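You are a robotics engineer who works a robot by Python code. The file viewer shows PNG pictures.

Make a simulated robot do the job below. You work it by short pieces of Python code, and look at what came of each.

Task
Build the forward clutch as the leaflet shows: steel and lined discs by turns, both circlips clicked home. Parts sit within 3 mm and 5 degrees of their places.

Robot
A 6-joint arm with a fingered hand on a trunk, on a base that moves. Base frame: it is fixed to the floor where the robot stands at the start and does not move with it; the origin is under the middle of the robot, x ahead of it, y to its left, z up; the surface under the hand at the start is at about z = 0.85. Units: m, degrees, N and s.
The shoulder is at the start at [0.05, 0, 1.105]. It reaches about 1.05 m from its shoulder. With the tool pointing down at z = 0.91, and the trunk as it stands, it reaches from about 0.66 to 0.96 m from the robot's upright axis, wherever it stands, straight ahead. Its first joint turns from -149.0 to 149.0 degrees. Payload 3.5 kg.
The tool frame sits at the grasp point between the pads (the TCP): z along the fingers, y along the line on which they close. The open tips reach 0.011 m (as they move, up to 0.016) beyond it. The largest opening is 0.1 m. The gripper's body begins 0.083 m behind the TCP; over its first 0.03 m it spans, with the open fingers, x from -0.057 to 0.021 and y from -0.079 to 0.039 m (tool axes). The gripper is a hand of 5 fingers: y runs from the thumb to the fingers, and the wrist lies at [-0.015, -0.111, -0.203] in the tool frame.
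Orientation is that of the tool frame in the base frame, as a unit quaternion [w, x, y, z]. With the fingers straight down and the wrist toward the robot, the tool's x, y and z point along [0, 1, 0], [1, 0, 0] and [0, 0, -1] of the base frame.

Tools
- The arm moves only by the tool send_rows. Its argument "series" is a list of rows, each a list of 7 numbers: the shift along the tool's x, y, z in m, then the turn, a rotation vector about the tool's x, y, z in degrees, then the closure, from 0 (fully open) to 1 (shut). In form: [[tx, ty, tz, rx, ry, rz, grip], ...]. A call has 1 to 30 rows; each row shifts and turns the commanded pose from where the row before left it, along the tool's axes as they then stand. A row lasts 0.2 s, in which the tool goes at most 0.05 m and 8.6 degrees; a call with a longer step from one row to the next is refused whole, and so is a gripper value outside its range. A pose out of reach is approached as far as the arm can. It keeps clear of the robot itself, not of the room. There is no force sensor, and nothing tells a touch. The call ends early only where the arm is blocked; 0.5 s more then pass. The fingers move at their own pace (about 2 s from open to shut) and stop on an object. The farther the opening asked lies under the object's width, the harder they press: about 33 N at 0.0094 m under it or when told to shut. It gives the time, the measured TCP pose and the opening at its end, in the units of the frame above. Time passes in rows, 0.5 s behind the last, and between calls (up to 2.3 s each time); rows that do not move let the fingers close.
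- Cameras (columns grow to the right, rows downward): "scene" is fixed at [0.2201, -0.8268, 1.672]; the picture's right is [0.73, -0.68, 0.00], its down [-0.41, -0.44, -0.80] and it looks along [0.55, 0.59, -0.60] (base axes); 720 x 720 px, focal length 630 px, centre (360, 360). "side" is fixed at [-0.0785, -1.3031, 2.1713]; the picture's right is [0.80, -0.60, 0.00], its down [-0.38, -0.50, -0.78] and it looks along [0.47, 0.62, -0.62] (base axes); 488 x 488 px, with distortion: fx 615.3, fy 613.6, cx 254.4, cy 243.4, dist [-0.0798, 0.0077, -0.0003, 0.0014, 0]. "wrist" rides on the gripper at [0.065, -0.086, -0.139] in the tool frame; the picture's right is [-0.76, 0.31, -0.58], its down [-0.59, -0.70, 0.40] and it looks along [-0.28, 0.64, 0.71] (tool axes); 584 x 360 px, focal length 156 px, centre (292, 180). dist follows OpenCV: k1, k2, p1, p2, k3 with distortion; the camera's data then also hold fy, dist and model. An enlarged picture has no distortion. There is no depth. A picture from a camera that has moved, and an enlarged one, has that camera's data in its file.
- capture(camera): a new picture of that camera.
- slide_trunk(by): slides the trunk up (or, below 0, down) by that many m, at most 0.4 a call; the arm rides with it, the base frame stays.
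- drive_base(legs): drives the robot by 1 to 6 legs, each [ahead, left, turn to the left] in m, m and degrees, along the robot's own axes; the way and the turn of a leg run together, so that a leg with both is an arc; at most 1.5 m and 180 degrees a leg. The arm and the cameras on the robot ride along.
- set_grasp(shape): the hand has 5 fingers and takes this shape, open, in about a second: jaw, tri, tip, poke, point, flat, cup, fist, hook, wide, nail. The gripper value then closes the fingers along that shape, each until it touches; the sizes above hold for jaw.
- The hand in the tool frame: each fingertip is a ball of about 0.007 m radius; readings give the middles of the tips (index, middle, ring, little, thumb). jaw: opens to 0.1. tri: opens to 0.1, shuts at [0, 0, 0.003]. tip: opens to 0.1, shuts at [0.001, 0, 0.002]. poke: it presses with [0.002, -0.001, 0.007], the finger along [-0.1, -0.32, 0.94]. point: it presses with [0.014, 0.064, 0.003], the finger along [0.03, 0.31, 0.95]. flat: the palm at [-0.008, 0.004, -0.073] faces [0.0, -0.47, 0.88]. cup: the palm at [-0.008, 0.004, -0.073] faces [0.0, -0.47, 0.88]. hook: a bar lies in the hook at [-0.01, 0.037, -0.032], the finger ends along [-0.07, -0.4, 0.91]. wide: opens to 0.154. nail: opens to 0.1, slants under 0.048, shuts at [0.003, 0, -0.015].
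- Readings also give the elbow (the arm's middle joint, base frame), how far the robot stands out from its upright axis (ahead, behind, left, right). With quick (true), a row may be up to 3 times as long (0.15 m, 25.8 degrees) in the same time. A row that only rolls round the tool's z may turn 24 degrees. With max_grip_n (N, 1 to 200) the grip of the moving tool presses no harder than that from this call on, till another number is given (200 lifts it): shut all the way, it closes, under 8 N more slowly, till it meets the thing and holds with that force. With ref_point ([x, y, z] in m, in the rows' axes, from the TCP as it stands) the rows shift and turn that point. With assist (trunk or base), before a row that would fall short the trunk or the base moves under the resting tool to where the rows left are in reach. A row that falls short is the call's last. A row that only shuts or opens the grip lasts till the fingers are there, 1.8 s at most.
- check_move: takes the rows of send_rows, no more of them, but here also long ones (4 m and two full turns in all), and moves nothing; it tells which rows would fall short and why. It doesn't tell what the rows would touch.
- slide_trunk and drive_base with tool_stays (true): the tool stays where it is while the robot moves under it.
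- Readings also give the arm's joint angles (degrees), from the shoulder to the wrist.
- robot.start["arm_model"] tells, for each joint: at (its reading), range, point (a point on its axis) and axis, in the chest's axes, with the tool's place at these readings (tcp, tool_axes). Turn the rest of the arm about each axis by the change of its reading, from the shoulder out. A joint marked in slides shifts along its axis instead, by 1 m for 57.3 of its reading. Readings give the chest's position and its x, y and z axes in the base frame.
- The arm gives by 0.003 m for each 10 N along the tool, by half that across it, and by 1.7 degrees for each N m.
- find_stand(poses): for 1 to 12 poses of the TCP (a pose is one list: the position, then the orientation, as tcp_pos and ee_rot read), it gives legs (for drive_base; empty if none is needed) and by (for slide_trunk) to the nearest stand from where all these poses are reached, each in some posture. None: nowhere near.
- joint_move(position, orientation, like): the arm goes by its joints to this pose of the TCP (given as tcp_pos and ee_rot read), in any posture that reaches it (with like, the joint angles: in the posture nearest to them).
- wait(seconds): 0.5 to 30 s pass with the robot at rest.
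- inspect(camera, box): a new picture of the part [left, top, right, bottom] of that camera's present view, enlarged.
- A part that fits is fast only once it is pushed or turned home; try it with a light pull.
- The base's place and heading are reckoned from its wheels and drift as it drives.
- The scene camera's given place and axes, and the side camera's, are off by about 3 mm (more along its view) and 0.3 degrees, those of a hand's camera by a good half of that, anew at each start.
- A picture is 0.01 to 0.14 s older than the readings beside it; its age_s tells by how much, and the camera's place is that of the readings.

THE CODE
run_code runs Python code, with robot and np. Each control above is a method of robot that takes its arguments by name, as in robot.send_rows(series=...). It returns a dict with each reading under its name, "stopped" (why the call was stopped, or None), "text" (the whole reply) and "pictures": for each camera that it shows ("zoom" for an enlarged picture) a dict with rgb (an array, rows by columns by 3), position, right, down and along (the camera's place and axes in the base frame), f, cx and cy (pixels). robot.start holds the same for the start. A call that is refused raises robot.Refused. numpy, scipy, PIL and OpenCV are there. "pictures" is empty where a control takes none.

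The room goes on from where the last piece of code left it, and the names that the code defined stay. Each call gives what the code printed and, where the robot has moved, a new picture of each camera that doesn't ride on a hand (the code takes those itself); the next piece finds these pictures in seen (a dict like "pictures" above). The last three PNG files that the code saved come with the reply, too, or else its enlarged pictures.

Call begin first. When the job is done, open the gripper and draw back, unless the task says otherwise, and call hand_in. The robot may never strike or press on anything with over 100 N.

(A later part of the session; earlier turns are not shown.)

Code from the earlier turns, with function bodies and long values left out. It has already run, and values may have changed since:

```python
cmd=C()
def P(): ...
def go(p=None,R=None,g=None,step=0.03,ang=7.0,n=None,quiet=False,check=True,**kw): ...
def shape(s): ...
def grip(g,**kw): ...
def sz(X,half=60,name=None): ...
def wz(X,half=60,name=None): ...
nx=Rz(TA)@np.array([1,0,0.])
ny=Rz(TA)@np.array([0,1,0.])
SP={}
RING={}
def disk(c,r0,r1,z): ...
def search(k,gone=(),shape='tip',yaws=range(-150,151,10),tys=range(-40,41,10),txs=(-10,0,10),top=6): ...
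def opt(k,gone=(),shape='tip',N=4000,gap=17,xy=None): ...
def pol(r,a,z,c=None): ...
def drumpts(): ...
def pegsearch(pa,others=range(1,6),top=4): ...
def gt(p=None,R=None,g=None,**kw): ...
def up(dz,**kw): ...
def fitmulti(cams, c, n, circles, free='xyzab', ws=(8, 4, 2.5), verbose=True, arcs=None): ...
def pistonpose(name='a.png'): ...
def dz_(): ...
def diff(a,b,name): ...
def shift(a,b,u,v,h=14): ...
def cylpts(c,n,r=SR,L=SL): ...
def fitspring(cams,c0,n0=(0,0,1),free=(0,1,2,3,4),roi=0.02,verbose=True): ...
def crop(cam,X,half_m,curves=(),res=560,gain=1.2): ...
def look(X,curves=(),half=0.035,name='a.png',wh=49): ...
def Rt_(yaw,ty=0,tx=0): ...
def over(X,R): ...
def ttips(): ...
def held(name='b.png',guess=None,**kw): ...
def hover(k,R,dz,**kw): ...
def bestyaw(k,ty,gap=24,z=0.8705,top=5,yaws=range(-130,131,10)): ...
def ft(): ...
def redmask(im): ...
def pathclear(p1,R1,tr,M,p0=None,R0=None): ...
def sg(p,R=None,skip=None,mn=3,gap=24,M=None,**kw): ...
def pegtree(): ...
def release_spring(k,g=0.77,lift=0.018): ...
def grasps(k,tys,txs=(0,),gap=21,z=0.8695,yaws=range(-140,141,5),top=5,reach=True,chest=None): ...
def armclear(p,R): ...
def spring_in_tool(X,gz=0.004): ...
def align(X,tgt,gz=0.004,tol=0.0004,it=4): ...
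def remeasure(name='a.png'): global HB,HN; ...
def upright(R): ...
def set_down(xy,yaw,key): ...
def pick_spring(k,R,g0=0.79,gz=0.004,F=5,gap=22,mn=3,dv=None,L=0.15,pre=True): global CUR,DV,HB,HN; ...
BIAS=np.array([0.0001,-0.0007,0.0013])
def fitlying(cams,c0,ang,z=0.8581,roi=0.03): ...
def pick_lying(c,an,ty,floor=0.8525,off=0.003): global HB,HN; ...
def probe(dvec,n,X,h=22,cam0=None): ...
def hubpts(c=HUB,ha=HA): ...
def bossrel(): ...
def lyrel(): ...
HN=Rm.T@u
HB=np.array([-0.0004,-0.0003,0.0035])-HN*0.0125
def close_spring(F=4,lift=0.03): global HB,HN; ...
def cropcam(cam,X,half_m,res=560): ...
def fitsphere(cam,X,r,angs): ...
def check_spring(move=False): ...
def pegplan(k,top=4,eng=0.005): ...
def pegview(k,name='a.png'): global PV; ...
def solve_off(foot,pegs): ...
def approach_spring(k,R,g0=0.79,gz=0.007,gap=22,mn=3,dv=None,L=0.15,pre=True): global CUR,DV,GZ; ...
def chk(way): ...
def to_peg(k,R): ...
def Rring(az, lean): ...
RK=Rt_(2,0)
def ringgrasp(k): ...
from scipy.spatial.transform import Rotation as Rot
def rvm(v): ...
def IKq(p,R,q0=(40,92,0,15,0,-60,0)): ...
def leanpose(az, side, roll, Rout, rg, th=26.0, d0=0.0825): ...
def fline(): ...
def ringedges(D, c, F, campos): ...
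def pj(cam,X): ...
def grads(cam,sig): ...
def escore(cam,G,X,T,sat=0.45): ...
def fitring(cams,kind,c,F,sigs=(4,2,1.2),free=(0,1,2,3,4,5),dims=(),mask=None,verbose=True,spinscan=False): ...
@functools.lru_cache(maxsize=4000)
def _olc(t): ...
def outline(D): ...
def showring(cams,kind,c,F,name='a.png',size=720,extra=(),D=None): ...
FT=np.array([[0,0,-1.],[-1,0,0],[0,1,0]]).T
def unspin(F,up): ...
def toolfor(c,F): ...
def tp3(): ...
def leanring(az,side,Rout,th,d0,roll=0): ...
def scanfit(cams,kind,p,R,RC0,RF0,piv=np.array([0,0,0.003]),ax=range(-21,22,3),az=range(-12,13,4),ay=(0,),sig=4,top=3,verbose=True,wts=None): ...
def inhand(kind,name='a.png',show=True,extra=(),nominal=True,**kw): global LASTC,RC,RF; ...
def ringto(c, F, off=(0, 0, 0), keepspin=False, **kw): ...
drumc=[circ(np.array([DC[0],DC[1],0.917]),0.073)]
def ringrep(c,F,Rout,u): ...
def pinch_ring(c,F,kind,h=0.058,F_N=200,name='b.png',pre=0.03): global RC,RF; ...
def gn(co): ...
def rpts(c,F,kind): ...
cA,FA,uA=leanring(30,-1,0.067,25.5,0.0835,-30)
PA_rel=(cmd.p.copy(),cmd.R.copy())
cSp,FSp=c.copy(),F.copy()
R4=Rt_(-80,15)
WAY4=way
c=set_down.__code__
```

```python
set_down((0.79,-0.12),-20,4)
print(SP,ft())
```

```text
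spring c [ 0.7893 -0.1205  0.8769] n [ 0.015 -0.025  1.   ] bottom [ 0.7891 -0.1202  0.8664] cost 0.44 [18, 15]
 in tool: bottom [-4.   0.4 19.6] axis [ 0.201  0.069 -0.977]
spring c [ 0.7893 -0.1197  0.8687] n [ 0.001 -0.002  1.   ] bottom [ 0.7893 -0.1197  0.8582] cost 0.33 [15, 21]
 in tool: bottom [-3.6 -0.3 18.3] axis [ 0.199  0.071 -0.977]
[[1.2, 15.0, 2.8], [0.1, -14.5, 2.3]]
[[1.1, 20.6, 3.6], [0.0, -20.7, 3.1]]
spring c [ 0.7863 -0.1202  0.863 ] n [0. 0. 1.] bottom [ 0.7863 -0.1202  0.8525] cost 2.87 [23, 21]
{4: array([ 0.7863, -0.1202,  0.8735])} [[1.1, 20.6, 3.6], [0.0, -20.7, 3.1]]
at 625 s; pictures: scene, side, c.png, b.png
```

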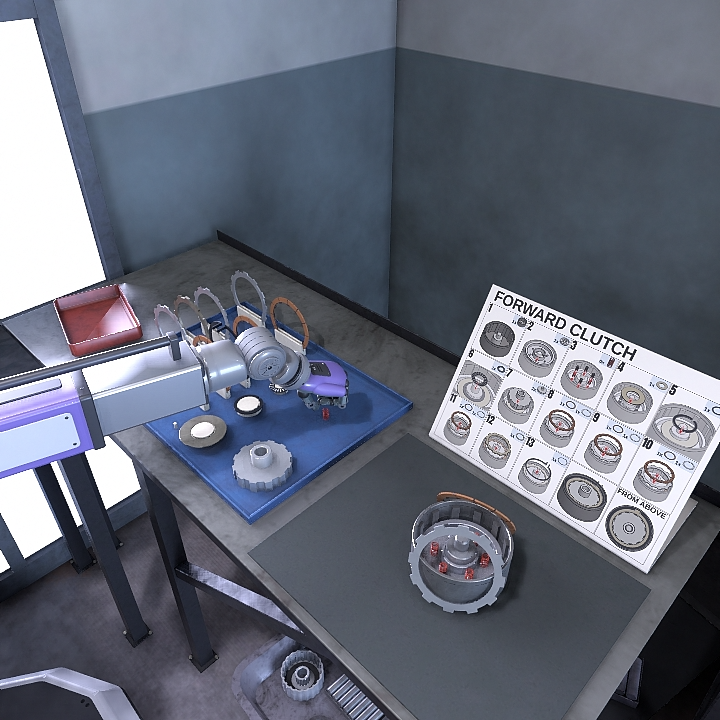

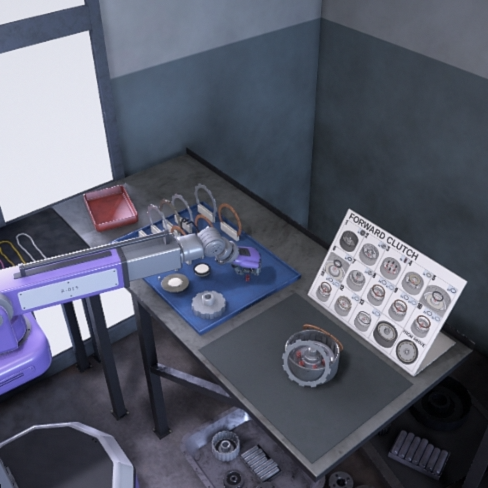

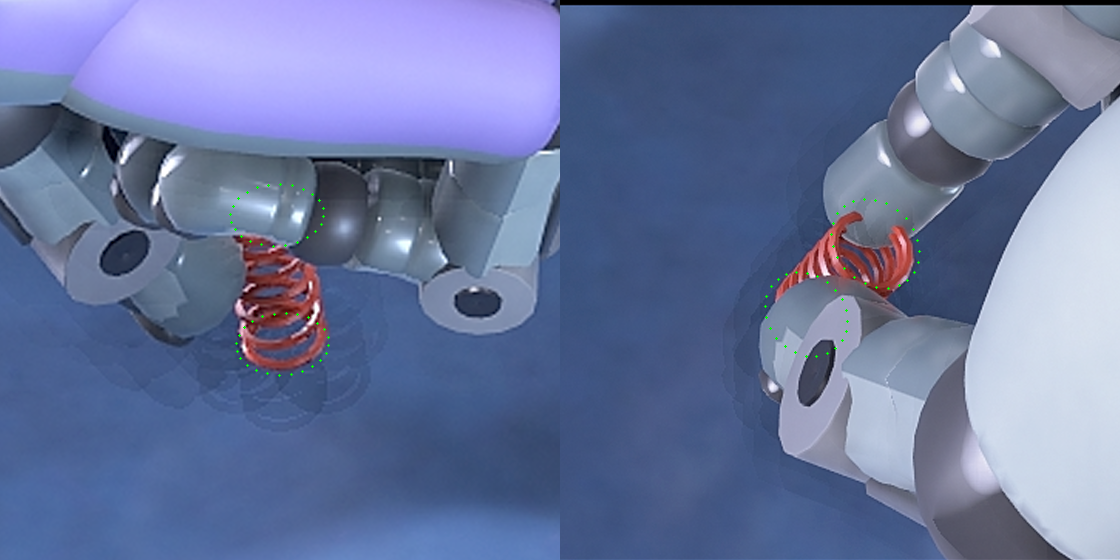

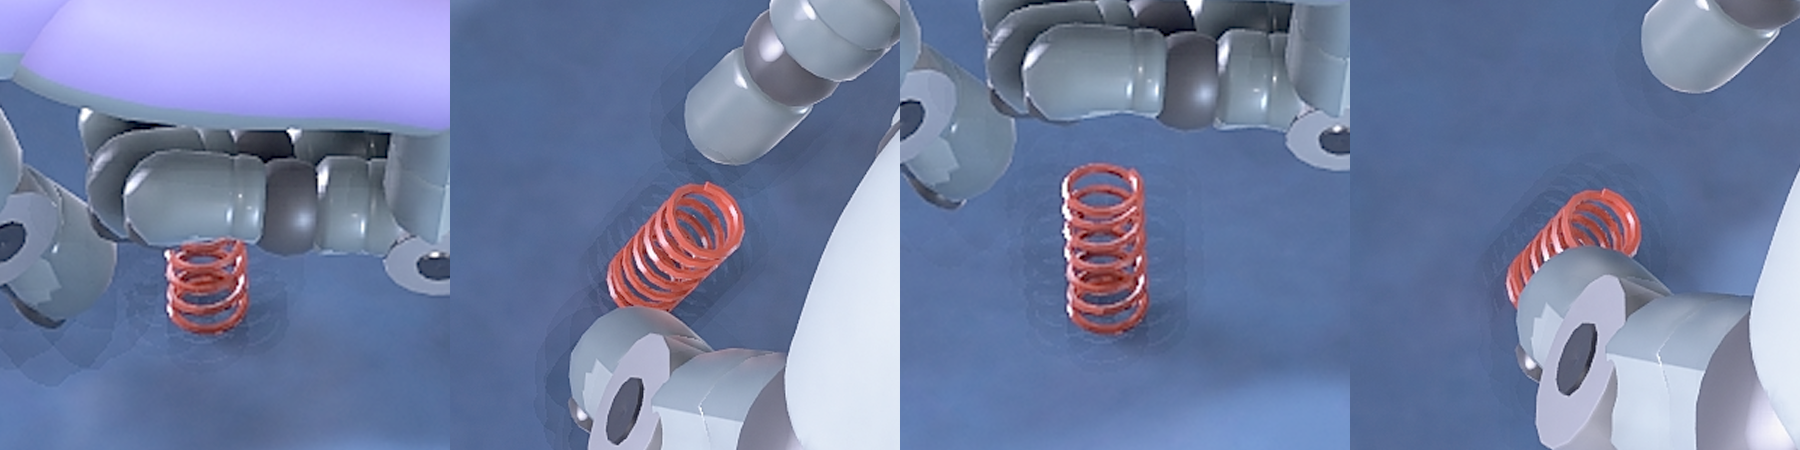

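```python
up(0.10,quiet=True)
shape('tri'); grip(0.8,max_grip_n=200)
pA,RA=PA_rel
go(pA-RA[:,2]*0.035+np.array([0,0.02,0.05]),RA,quiet=True)
go(pA-RA[:,2]*0.035,RA,step=0.012,quiet=True)
cams=[sz(cA,half=62),wz(cA,110)]
c,F,_=fitring(cams,'S',cSp,FSp,sigs=(4,2,1.5)); ringrep(c,F,0.067,uA)
cSp,FSp=c,F
R=F@FT.T; print(np.degrees(Rot.from_matrix(R.T@RA).as_rotvec()), (c-R[:,2]*0.058-BIAS-pA)*1000)
showring(cams,'S',c,F,extra=drumc,size=800)
```

```text
ring c [ 0.6737 -0.5324  0.9125] n [ 0.798  0.448 -0.404] score 0.844 {}
bottom: dist 78.8 lat -0.4 z -1.3; lean 23.8; az err -0.7
[ 4.7981 -1.3373 -2.7854] [ 2.0692 -2.0331 -0.7289]
at 635 s; pictures: scene, side, a.png
```

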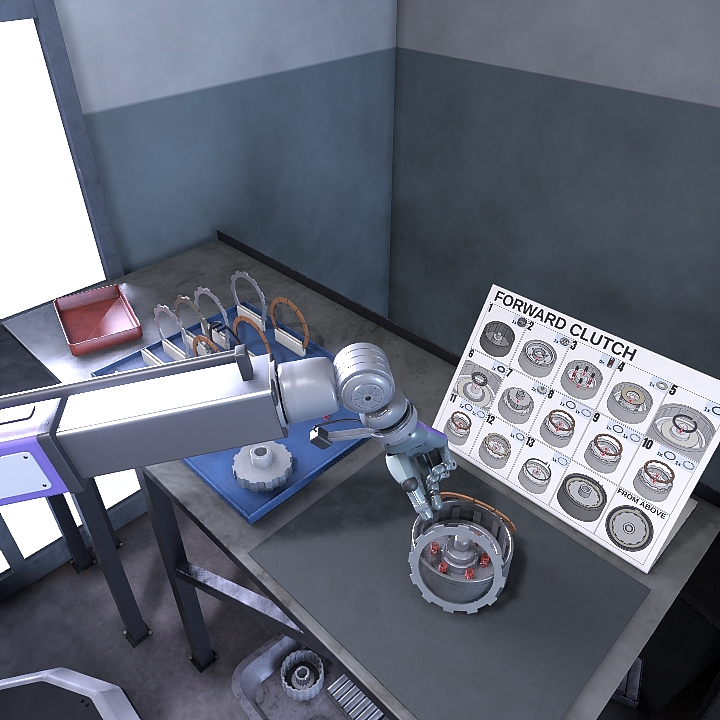

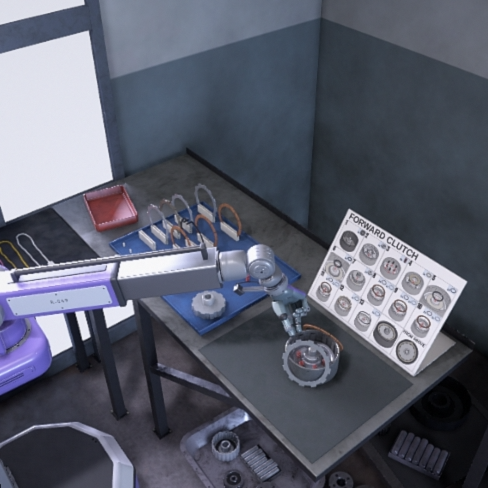

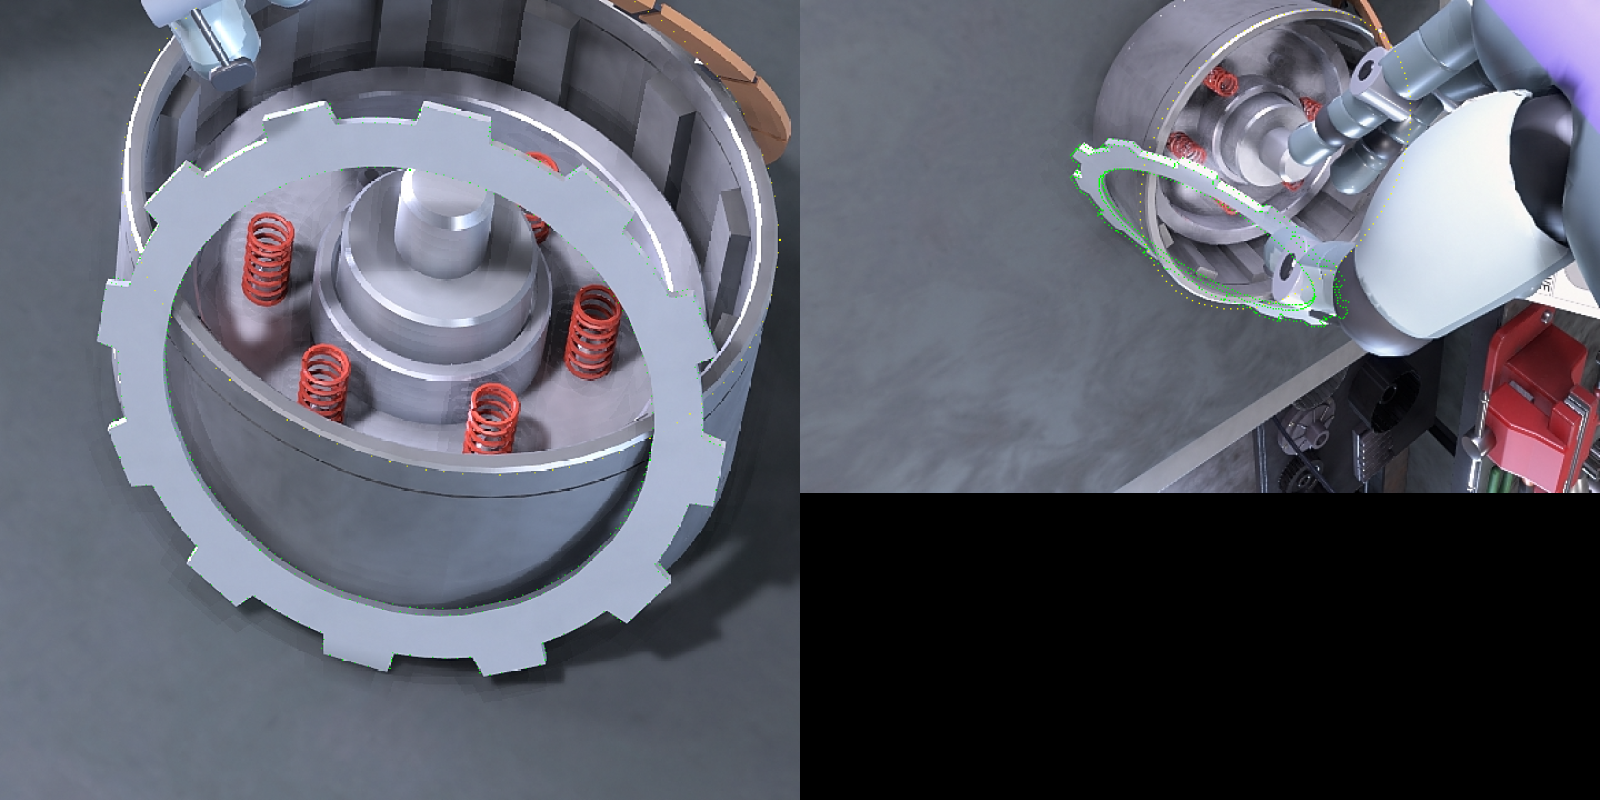

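```python
pinch_ring(cSp,FSp,'S',h=0.058)
go(cmd.p+uA*0.004+[0,0,0.004],step=0.002,quiet=True)
go(cmd.p+uA*0.02+[0,0,0.03],step=0.008,quiet=True); print(tp3())
c,F=inhand('S',extra=drumc,nominal=False,ax=range(-9,10,3),az=range(-8,9,4),ay=(-3,0,3))
```

```text
t 636.5 tcp [ 0.6758 -0.4981  0.9625] err mm [-1.4 -1.5  5.2] rot err [ 0.06  0.   -0.12] gap 0.0185 q [38.0, 95.8, 0.0, 13.2, 6.0, -67.6, -83.5] trunk [-0.6, 0.11] stop None
[[8.2, 8.3, 2.4], [-8.5, 7.5, 3.6], [-0.6, -9.5, 2.8]]
RC [ 0.   1.1 59. ]
[[7.8, 6.2, 2.3], [-8.7, 6.4, 3.1], [0.1, -5.8, 1.7]]
score 0.831 c [ 0.6499 -0.5447  0.9443] n [ 0.813  0.419 -0.404]
 in tool [ 2.7 -0.1 60.2] n [-0.027  0.999  0.017] e [-0.033  0.016 -0.999] [[7.8, 6.2, 2.3], [-8.7, 6.4, 3.1], [0.1, -5.8, 1.7]]
at 642 s; pictures: scene, side, b.png, a.png
```

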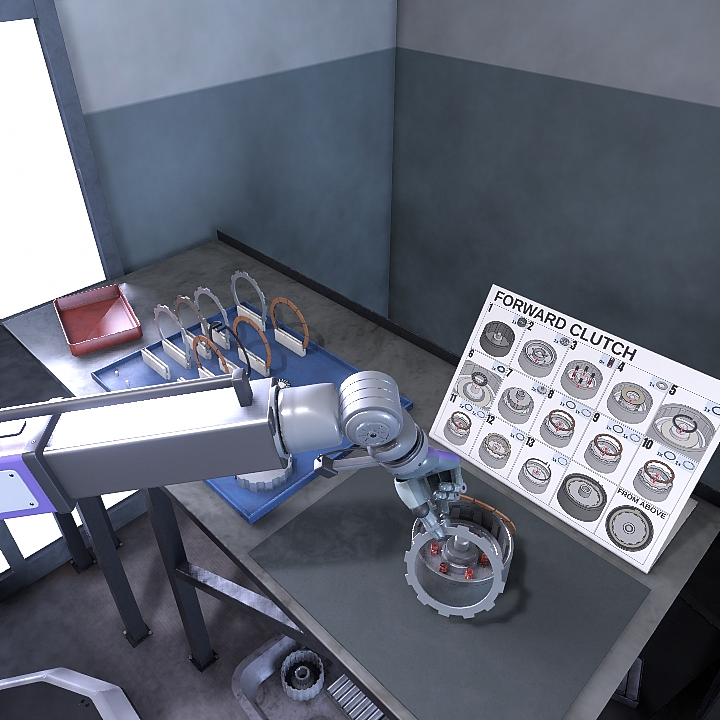

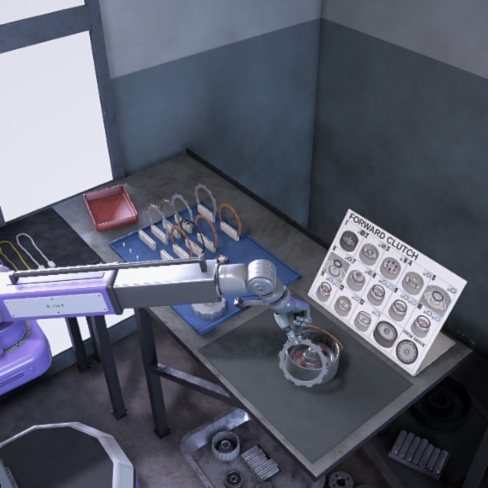

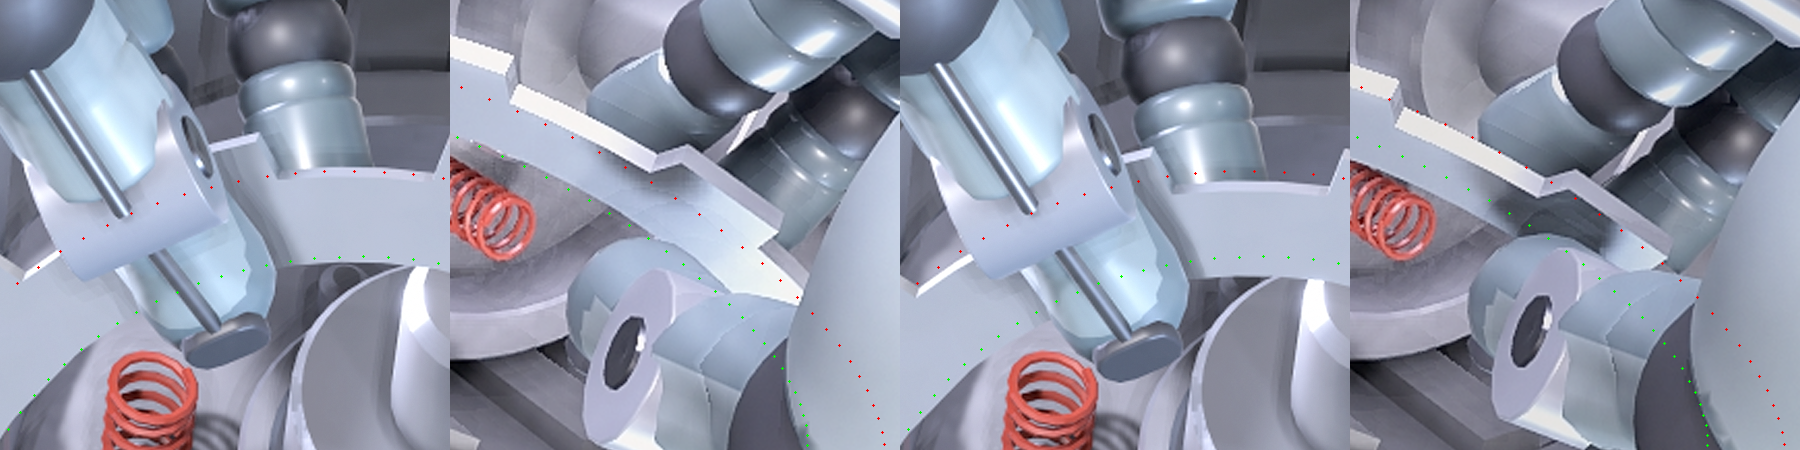

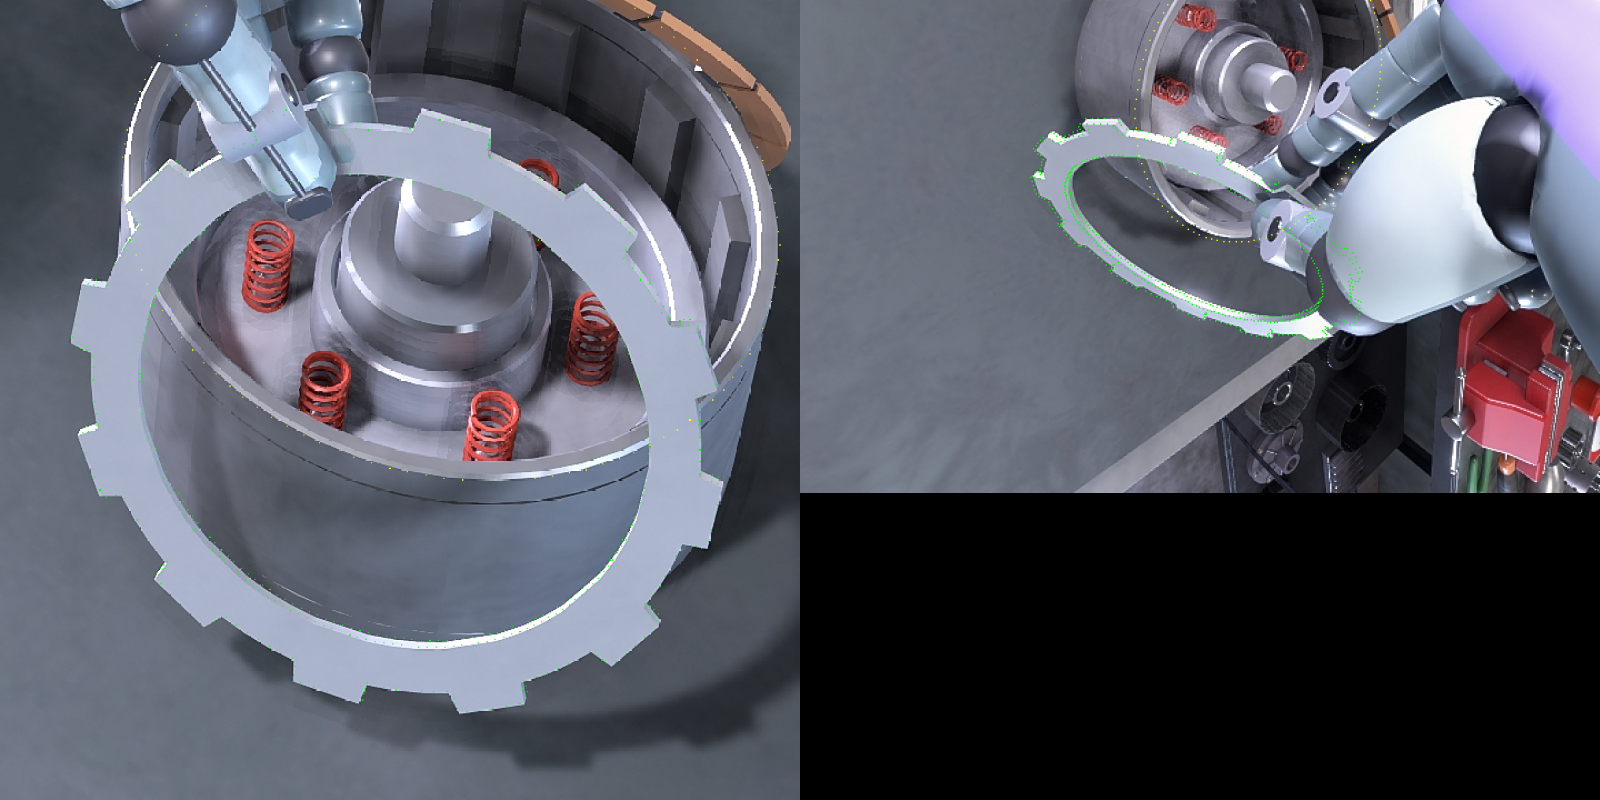

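```python
go(cmd.p+uA*0.01+[0,0.03,0.06],quiet=True)
go(np.array([0.67,-0.25,1.07]),RK,quiet=True)
go(np.array([0.635,0.0,1.07]),RK,quiet=True)
F0=RK@FT
ringto(RING['S1'],F0,[-0.003,0,0.08],keepspin=True,quiet=True)
c,F=inhand('S',show=False,nominal=False,ax=range(-9,10,3),az=range(-8,9,4),ay=(-3,0,3))
ringto(RING['S1'],F0,[0,0,0.034],keepspin=True,step=0.01,ang=3)
def slot(k):
    c=RING[k]; return [np.array([[c[0],c[1],0.878]+nx*s+ny*t for t in np.linspace(-0.046,0.046,40)]) for s in(-0.002,0.002)]
def rackrep(k,c,F,Rout):
    b=c-unspin(F,np.array([0,0,1.]))[:,0]*Rout; d=b-RING[k]
    print('bottom: across %.1f along %.1f above slot top %.1f; tilt %.1f twist %.1f spin %.1f'%(d@nx*1000,d@ny*1000,(b[2]-0.878)*1000,np.degrees(F[2,2]),np.degrees(F[:,2]@ny),np.degrees(F[:,0]@ny)))
c,F=inhand('S',extra=slot('S1'),nominal=False,ax=range(-6,7,3),az=range(-4,5,4))
rackrep('S1',c,F,0.067)
b=c-[0,0,0.067]
showring([sz(b,half=25),wz(b,49)],'S',c,F,extra=slot('S1'),name='b.png',size=800)
```

```text
score 0.803 c [0.6175 0.2397 1.003 ] n [ 0.986  0.167 -0.02 ]
 in tool [ 1.7 -3.3 57.5] n [0.108 0.994 0.031] e [-0.049  0.036 -0.998] [[7.8, 4.7, 1.0], [-8.7, 6.4, 3.1], [-1.7, -4.5, 1.9]]
t 651.3 tcp [0.6246 0.2417 1.0147] err mm [-1.3 -2.1  5.3] rot err [-0.3  -0.05 -0.14] gap 0.0 q [-28.2, 102.1, 0.0, 2.9, -23.4, -70.4, 33.1] trunk [-0.6, 0.11] stop None
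score 0.813 c [0.6246 0.242  0.9548] n [ 0.999  0.051 -0.005]
 in tool [ 2.1 -2.7 57.2] n [0.126 0.991 0.035] e [-0.052  0.042 -0.998] [[9.6, 4.1, 0.8], [-8.7, 6.4, 3.1], [-1.4, -6.0, 2.0]]
bottom: across -0.4 along -0.1 above slot top 9.8; tilt -0.3 twist 0.9 spin -0.1
at 651 s; pictures: scene, side, a.png, b.png
```

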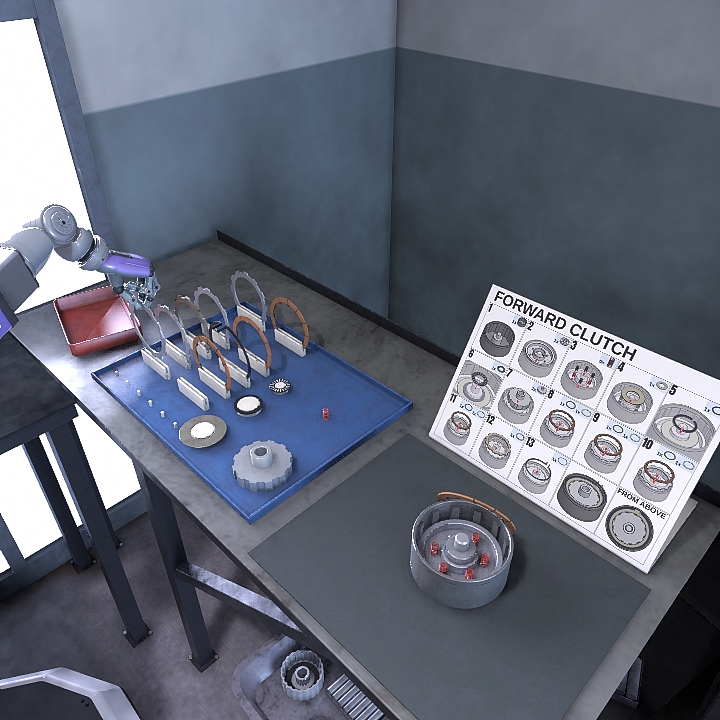

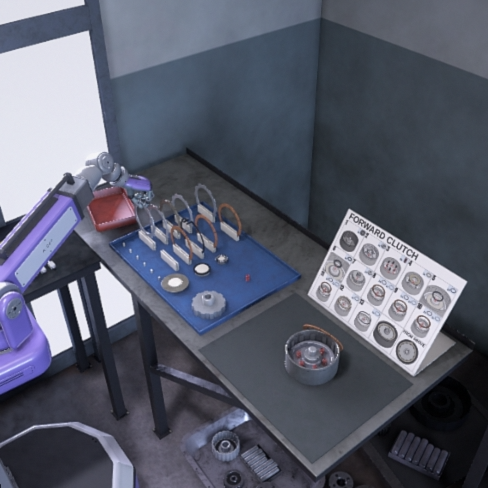

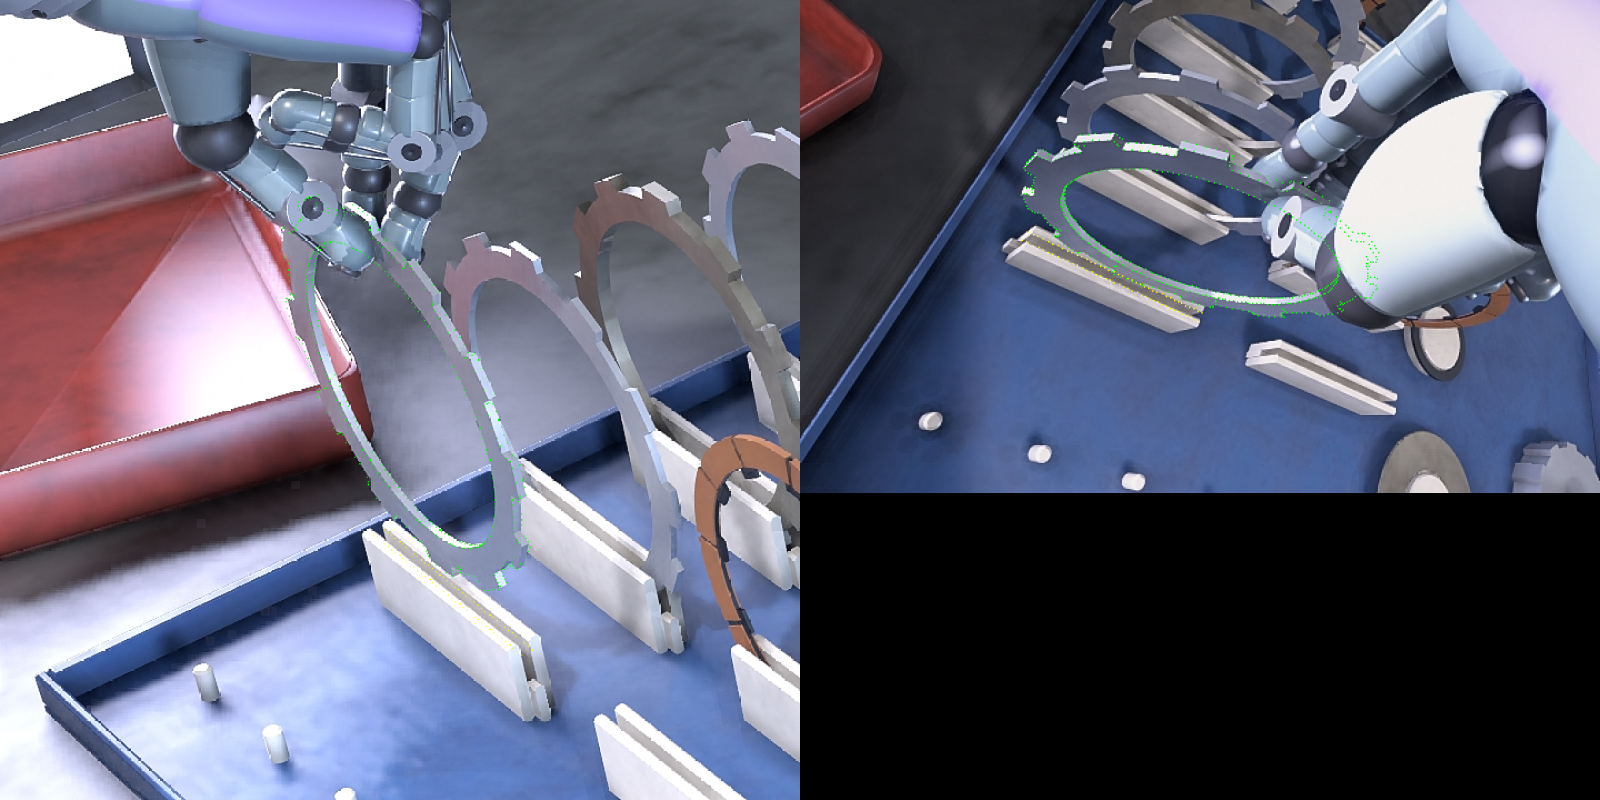

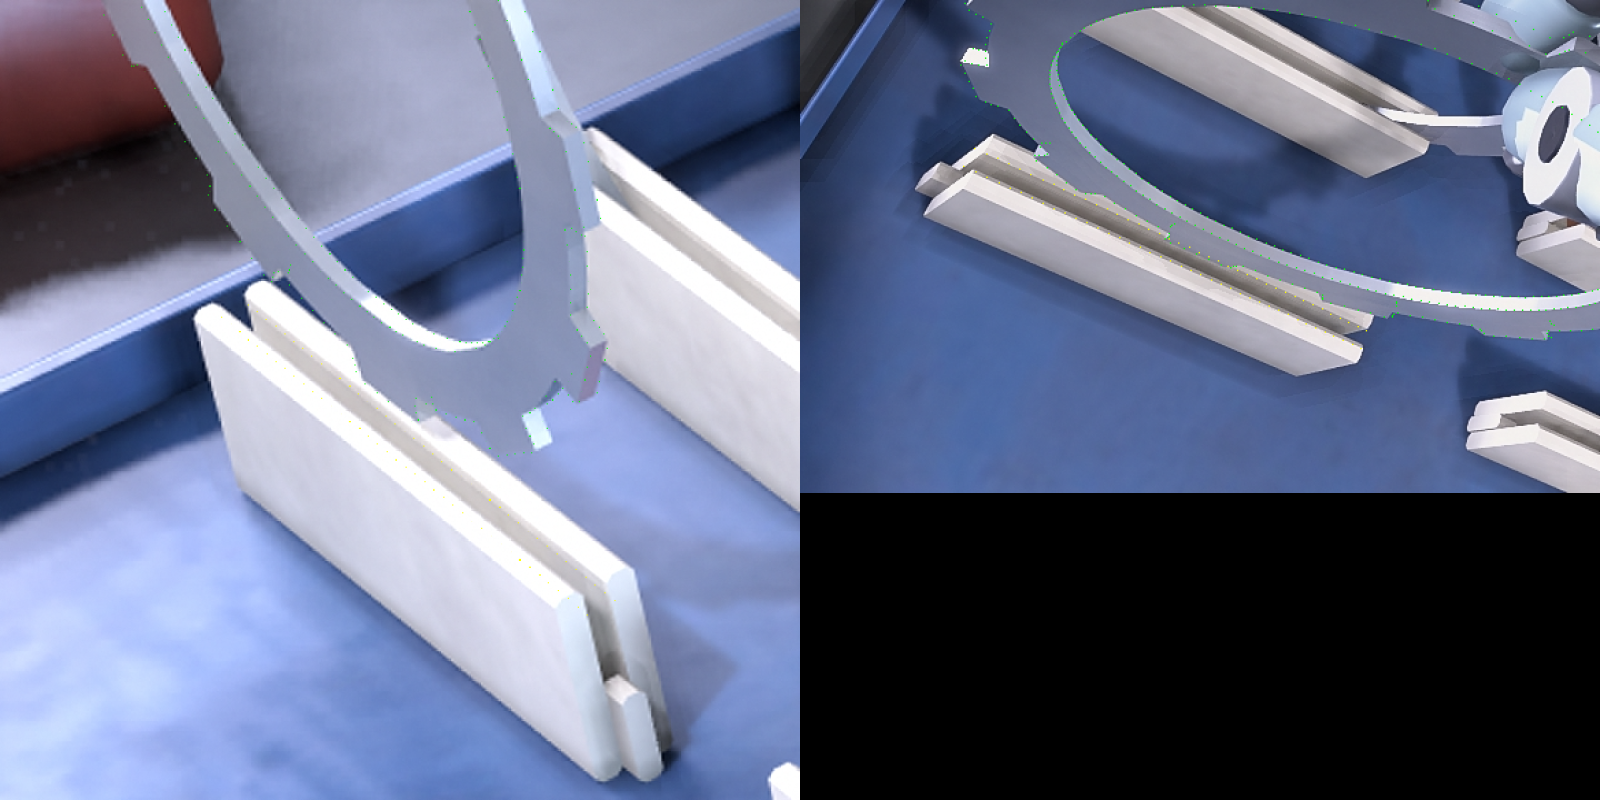

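```python
ringto(RING['S1'],F0,[0,0,0.029],keepspin=True,step=0.003,ang=1)
c,F=inhand('S',show=False,nominal=False,ax=range(-3,4,3),az=range(-4,5,4),top=2); rackrep('S1',c,F,0.067)
b=c-[0,0,0.067]; e=-((b-RING['S1'])@nx)
go(cmd.p+nx*e*0.8+[0,0,-0.010],step=0.002)
c,F=inhand('S',show=False,nominal=False,ax=range(-3,4,3),az=range(-4,5,4),top=2); rackrep('S1',c,F,0.067)
showring([sz(b,half=25),wz(b,49)],'S',c,F,extra=slot('S1'),name='b.png',size=800)
```

```text
t 652.0 tcp [0.6237 0.2411 1.0093] err mm [-1.2 -2.5  5.3] rot err [-0.09  0.22 -0.26] gap 0.0 q [-28.5, 101.5, 0.0, 2.7, -24.2, -70.3, 34.8] trunk [-0.6, 0.11] stop None
score 0.807 c [0.6233 0.2416 0.9497] n [ 1.     0.031 -0.005]
 in tool [ 2.2 -3.2 56.9] n [0.124 0.992 0.038] e [-0.062  0.046 -0.997] [[9.6, 4.1, 0.8], [-8.7, 6.4, 3.1], [-1.4, -6.0, 2.0]]
bottom: across -1.7 along -0.4 above slot top 4.7; tilt -0.3 twist -0.2 spin -0.6
t 653.7 tcp [0.6235 0.2403 1.0075] err mm [-2.5 -3.3 13.5] rot err [ 0.06 -0.1  -0.17] gap 0.0 q [-28.4, 101.1, 0.0, 2.7, -24.4, -69.6, 35.0] trunk [-0.6, 0.11] stop None
score 0.751 c [0.6233 0.2414 0.9486] n [ 1.     0.024 -0.002]
 in tool [ 2.  -3.6 52. ] n [0.117 0.992 0.038] e [-0.05   0.044 -0.998] [[8.0, 3.8, 1.2], [-8.7, 6.4, 3.1], [-1.1, -5.3, 2.1]]
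bottom: across -1.5 along -0.6 above slot top 3.6; tilt -0.1 twist -0.6 spin 0.1
at 654 s; pictures: scene, side, b.png
```

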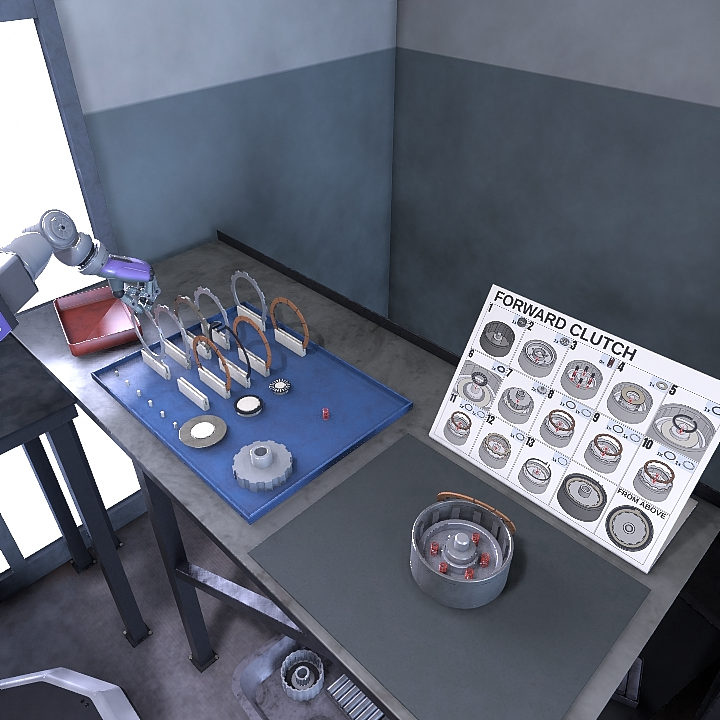

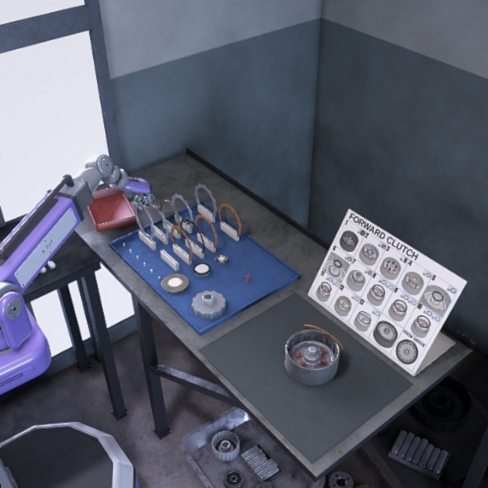

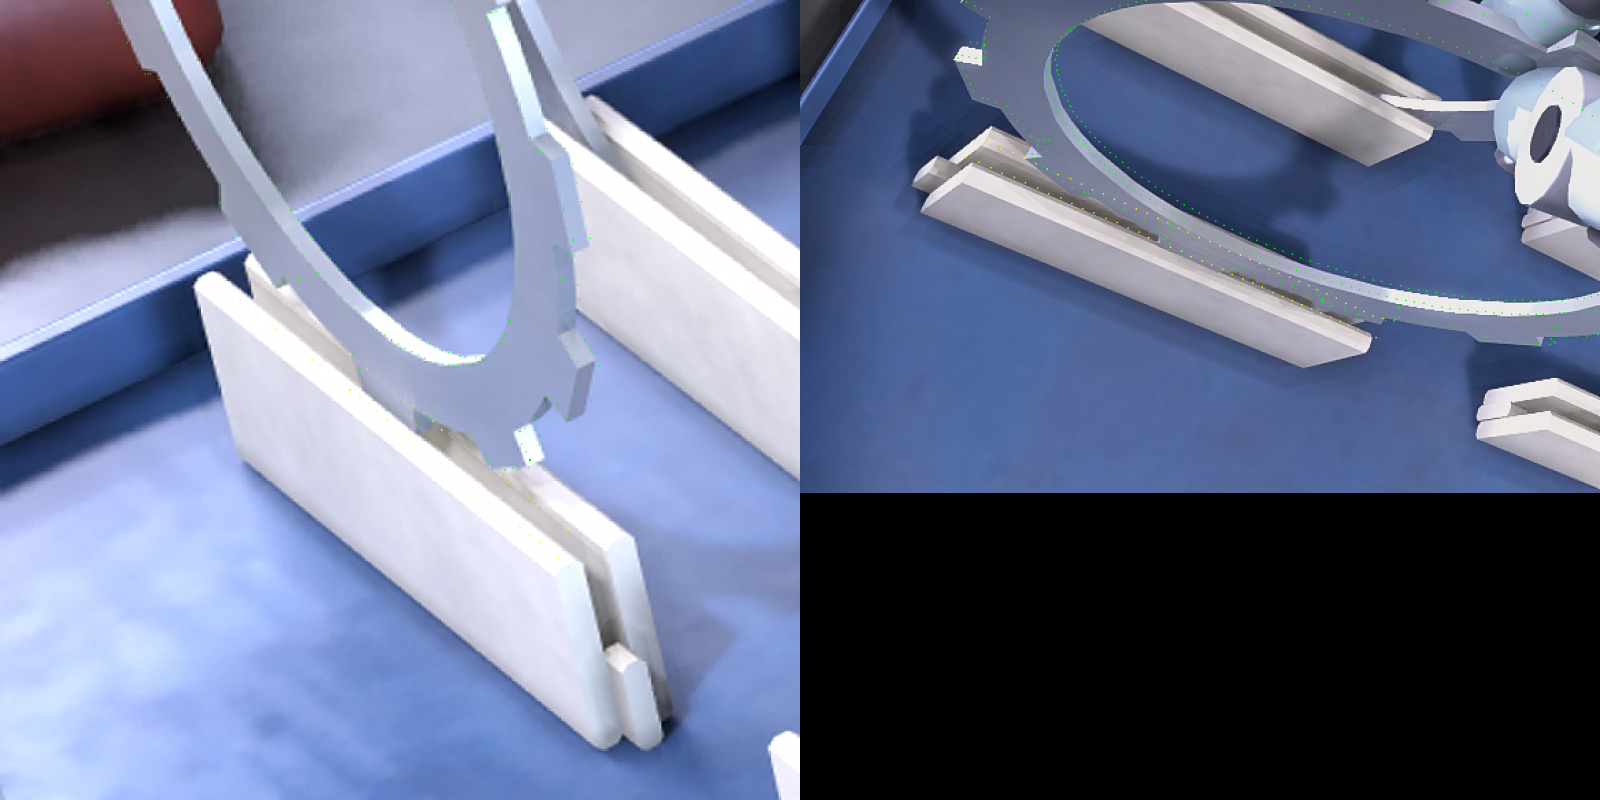

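```python
up(0.0125,step=0.003)
c,F=inhand('S',show=False,nominal=False,ax=range(-3,4,3),az=range(-4,5,4),top=2); rackrep('S1',c,F,0.067)
for it in range(3):
    b=c-unspin(F,np.array([0,0,1.]))[:,0]*0.067; e=-((b-RING['S1'])@nx)
    if abs(e)<0.0004: break
    go(cmd.p+nx*e*0.8,n=2,quiet=True)
    c,F=inhand('S',show=False,nominal=False,ax=range(-3,4,3),az=range(-4,5,4),top=2); rackrep('S1',c,F,0.067)
up(-0.004,step=0.0015); up(-0.004,step=0.0015)
c,F=inhand('S',show=False,nominal=False,ax=range(-3,4,3),az=range(-4,5,4),top=2); rackrep('S1',c,F,0.067)
showring([sz(b,half=25),wz(b,49)],'S',c,F,name='b.png',size=800)
```

```text
t 655.1 tcp [0.6242 0.2407 1.0123] err mm [-1.8 -2.9  5.8] rot err [-0.01  0.14 -0.17] gap 0.0 q [-28.4, 101.7, 0.0, 2.8, -24.2, -70.3, 34.6] trunk [-0.6, 0.11] stop None
score 0.797 c [0.6238 0.2408 0.9522] n [ 1.    -0.015 -0.013]
 in tool [ 1.5 -3.5 57.2] n [0.079 0.996 0.05 ] e [-0.049  0.054 -0.997] [[7.0, 5.4, 1.5], [-8.7, 6.4, 3.1], [-1.2, -6.3, 2.3]]
bottom: across -1.8 along -1.2 above slot top 7.2; tilt -0.8 twist -2.9 spin 0.0
score 0.801 c [0.6257 0.2407 0.9525] n [ 1.    -0.015 -0.01 ]
 in tool [ 1.4 -3.4 56.7] n [0.078 0.996 0.047] e [-0.046  0.05  -0.998] [[7.0, 5.4, 1.5], [-8.7, 6.4, 3.1], [-1.2, -6.3, 2.3]]
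bottom: across 0.3 along -1.4 above slot top 7.5; tilt -0.6 twist -2.9 spin 0.2
t 656.7 tcp [0.6249 0.2419 1.0089] err mm [-2.6 -1.8  6.4] rot err [-0.02 -0.02 -0.17] gap 0.0 q [-28.4, 101.3, 0.0, 2.8, -24.3, -69.9, 34.7] trunk [-0.6, 0.11] stop None
t 657.8 tcp [0.6266 0.2426 1.0035] err mm [-0.9 -1.1  5. ] rot err [-0.09  0.06 -0.17] gap 0.0 q [-28.4, 100.8, 0.0, 2.8, -24.4, -69.5, 35.0] trunk [-0.6, 0.11] stop None
score 0.784 c [0.6257 0.2417 0.9437] n [ 1.    -0.015 -0.014]
 in tool [ 1.4 -3.6 57.3] n [0.078 0.996 0.051] e [-0.047  0.055 -0.997] [[7.0, 5.4, 1.5], [-8.7, 6.4, 3.1], [-1.2, -6.3, 2.3]]
bottom: across 0.1 along -0.4 above slot top -1.3; tilt -0.8 twist -2.9 spin 0.2
at 658 s; pictures: scene, side, b.png
```

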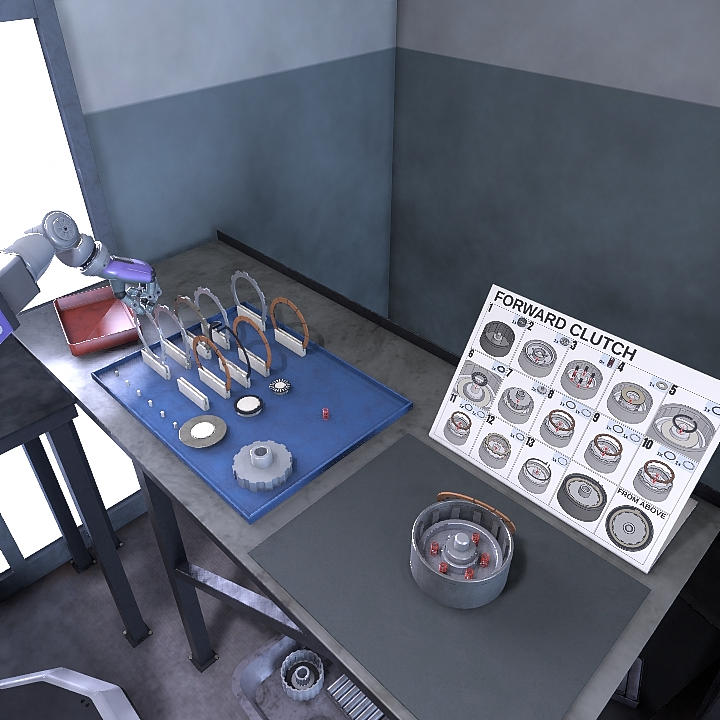

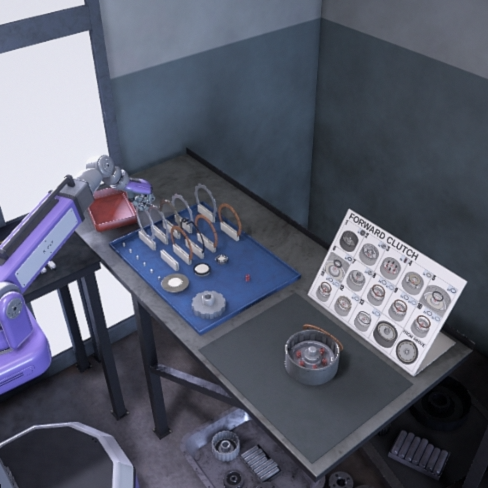

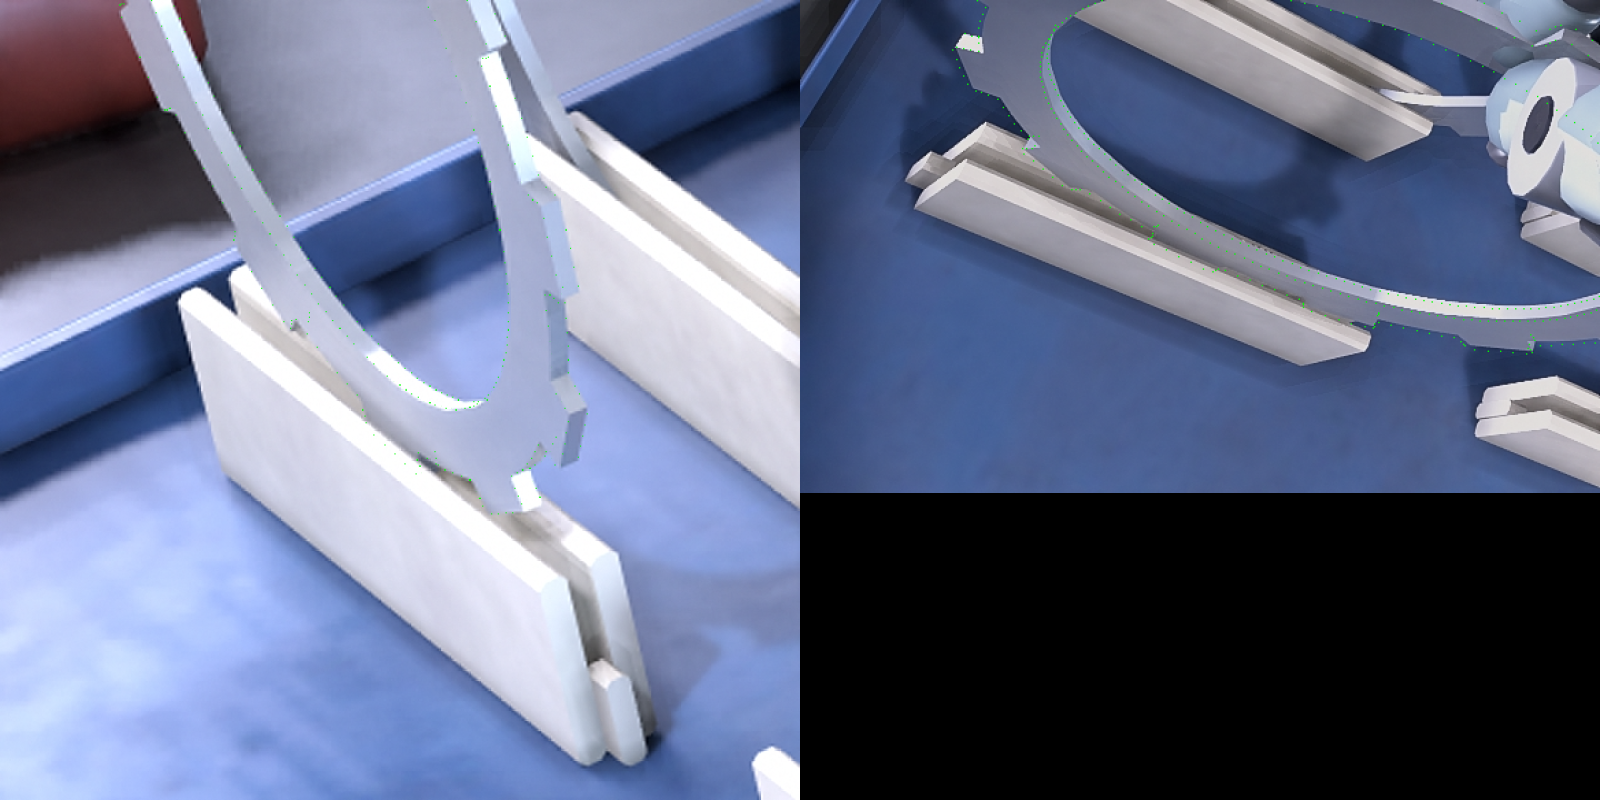

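```python
def zerr(): return (P()-cmd.p)[2]*1000
def turn_about(pt,rvec,**kw):
    Q=rvm(rvec); go(pt+Q@(cmd.p-pt),Q@cmd.R,**kw)
def guarded(dz,inc=0.003,lim=3.0,base=None,dirv=(0,0,-1.)):
    d=np.array(dirv,float); e0=-(P()-cmd.p)@d*1000 if base is None else base
    n=int(np.ceil(dz/inc-1e-9)); out=[]
    for i in range(n):
        go(cmd.p+d*dz/n,step=0.002,quiet=True); e=-(P()-cmd.p)@d*1000-e0; out.append(round(e,1))
        if e>lim: print('contact after %.1f mm'%((i+1)*dz/n*1000),out); return False
    print('free',out); return True
turn_about(c,[0,0,2.7],ang=1.5,quiet=True)
ok=guarded(c[2]-RING['S1'][2]-0.0005,base=5.5)
c,F=inhand('S',nominal=False,ax=range(-3,4,3),az=range(-4,5,4),top=2); rackrep('S1',c,F,0.067)
```

```text
contact after 5.4 mm [np.float64(2.2), np.float64(4.0)]
score 0.799 c [0.6249 0.2416 0.9432] n [ 0.999  0.035 -0.004]
 in tool [ 2.1 -3.7 54.6] n [0.081 0.996 0.044] e [-0.059  0.048 -0.997] [[7.4, 3.7, 0.9], [-8.7, 6.4, 3.1], [-1.4, -5.3, 2.5]]
bottom: across -0.1 along -0.5 above slot top -1.8; tilt -0.2 twist -0.0 spin -0.5
at 660 s; pictures: scene, side, a.png
```

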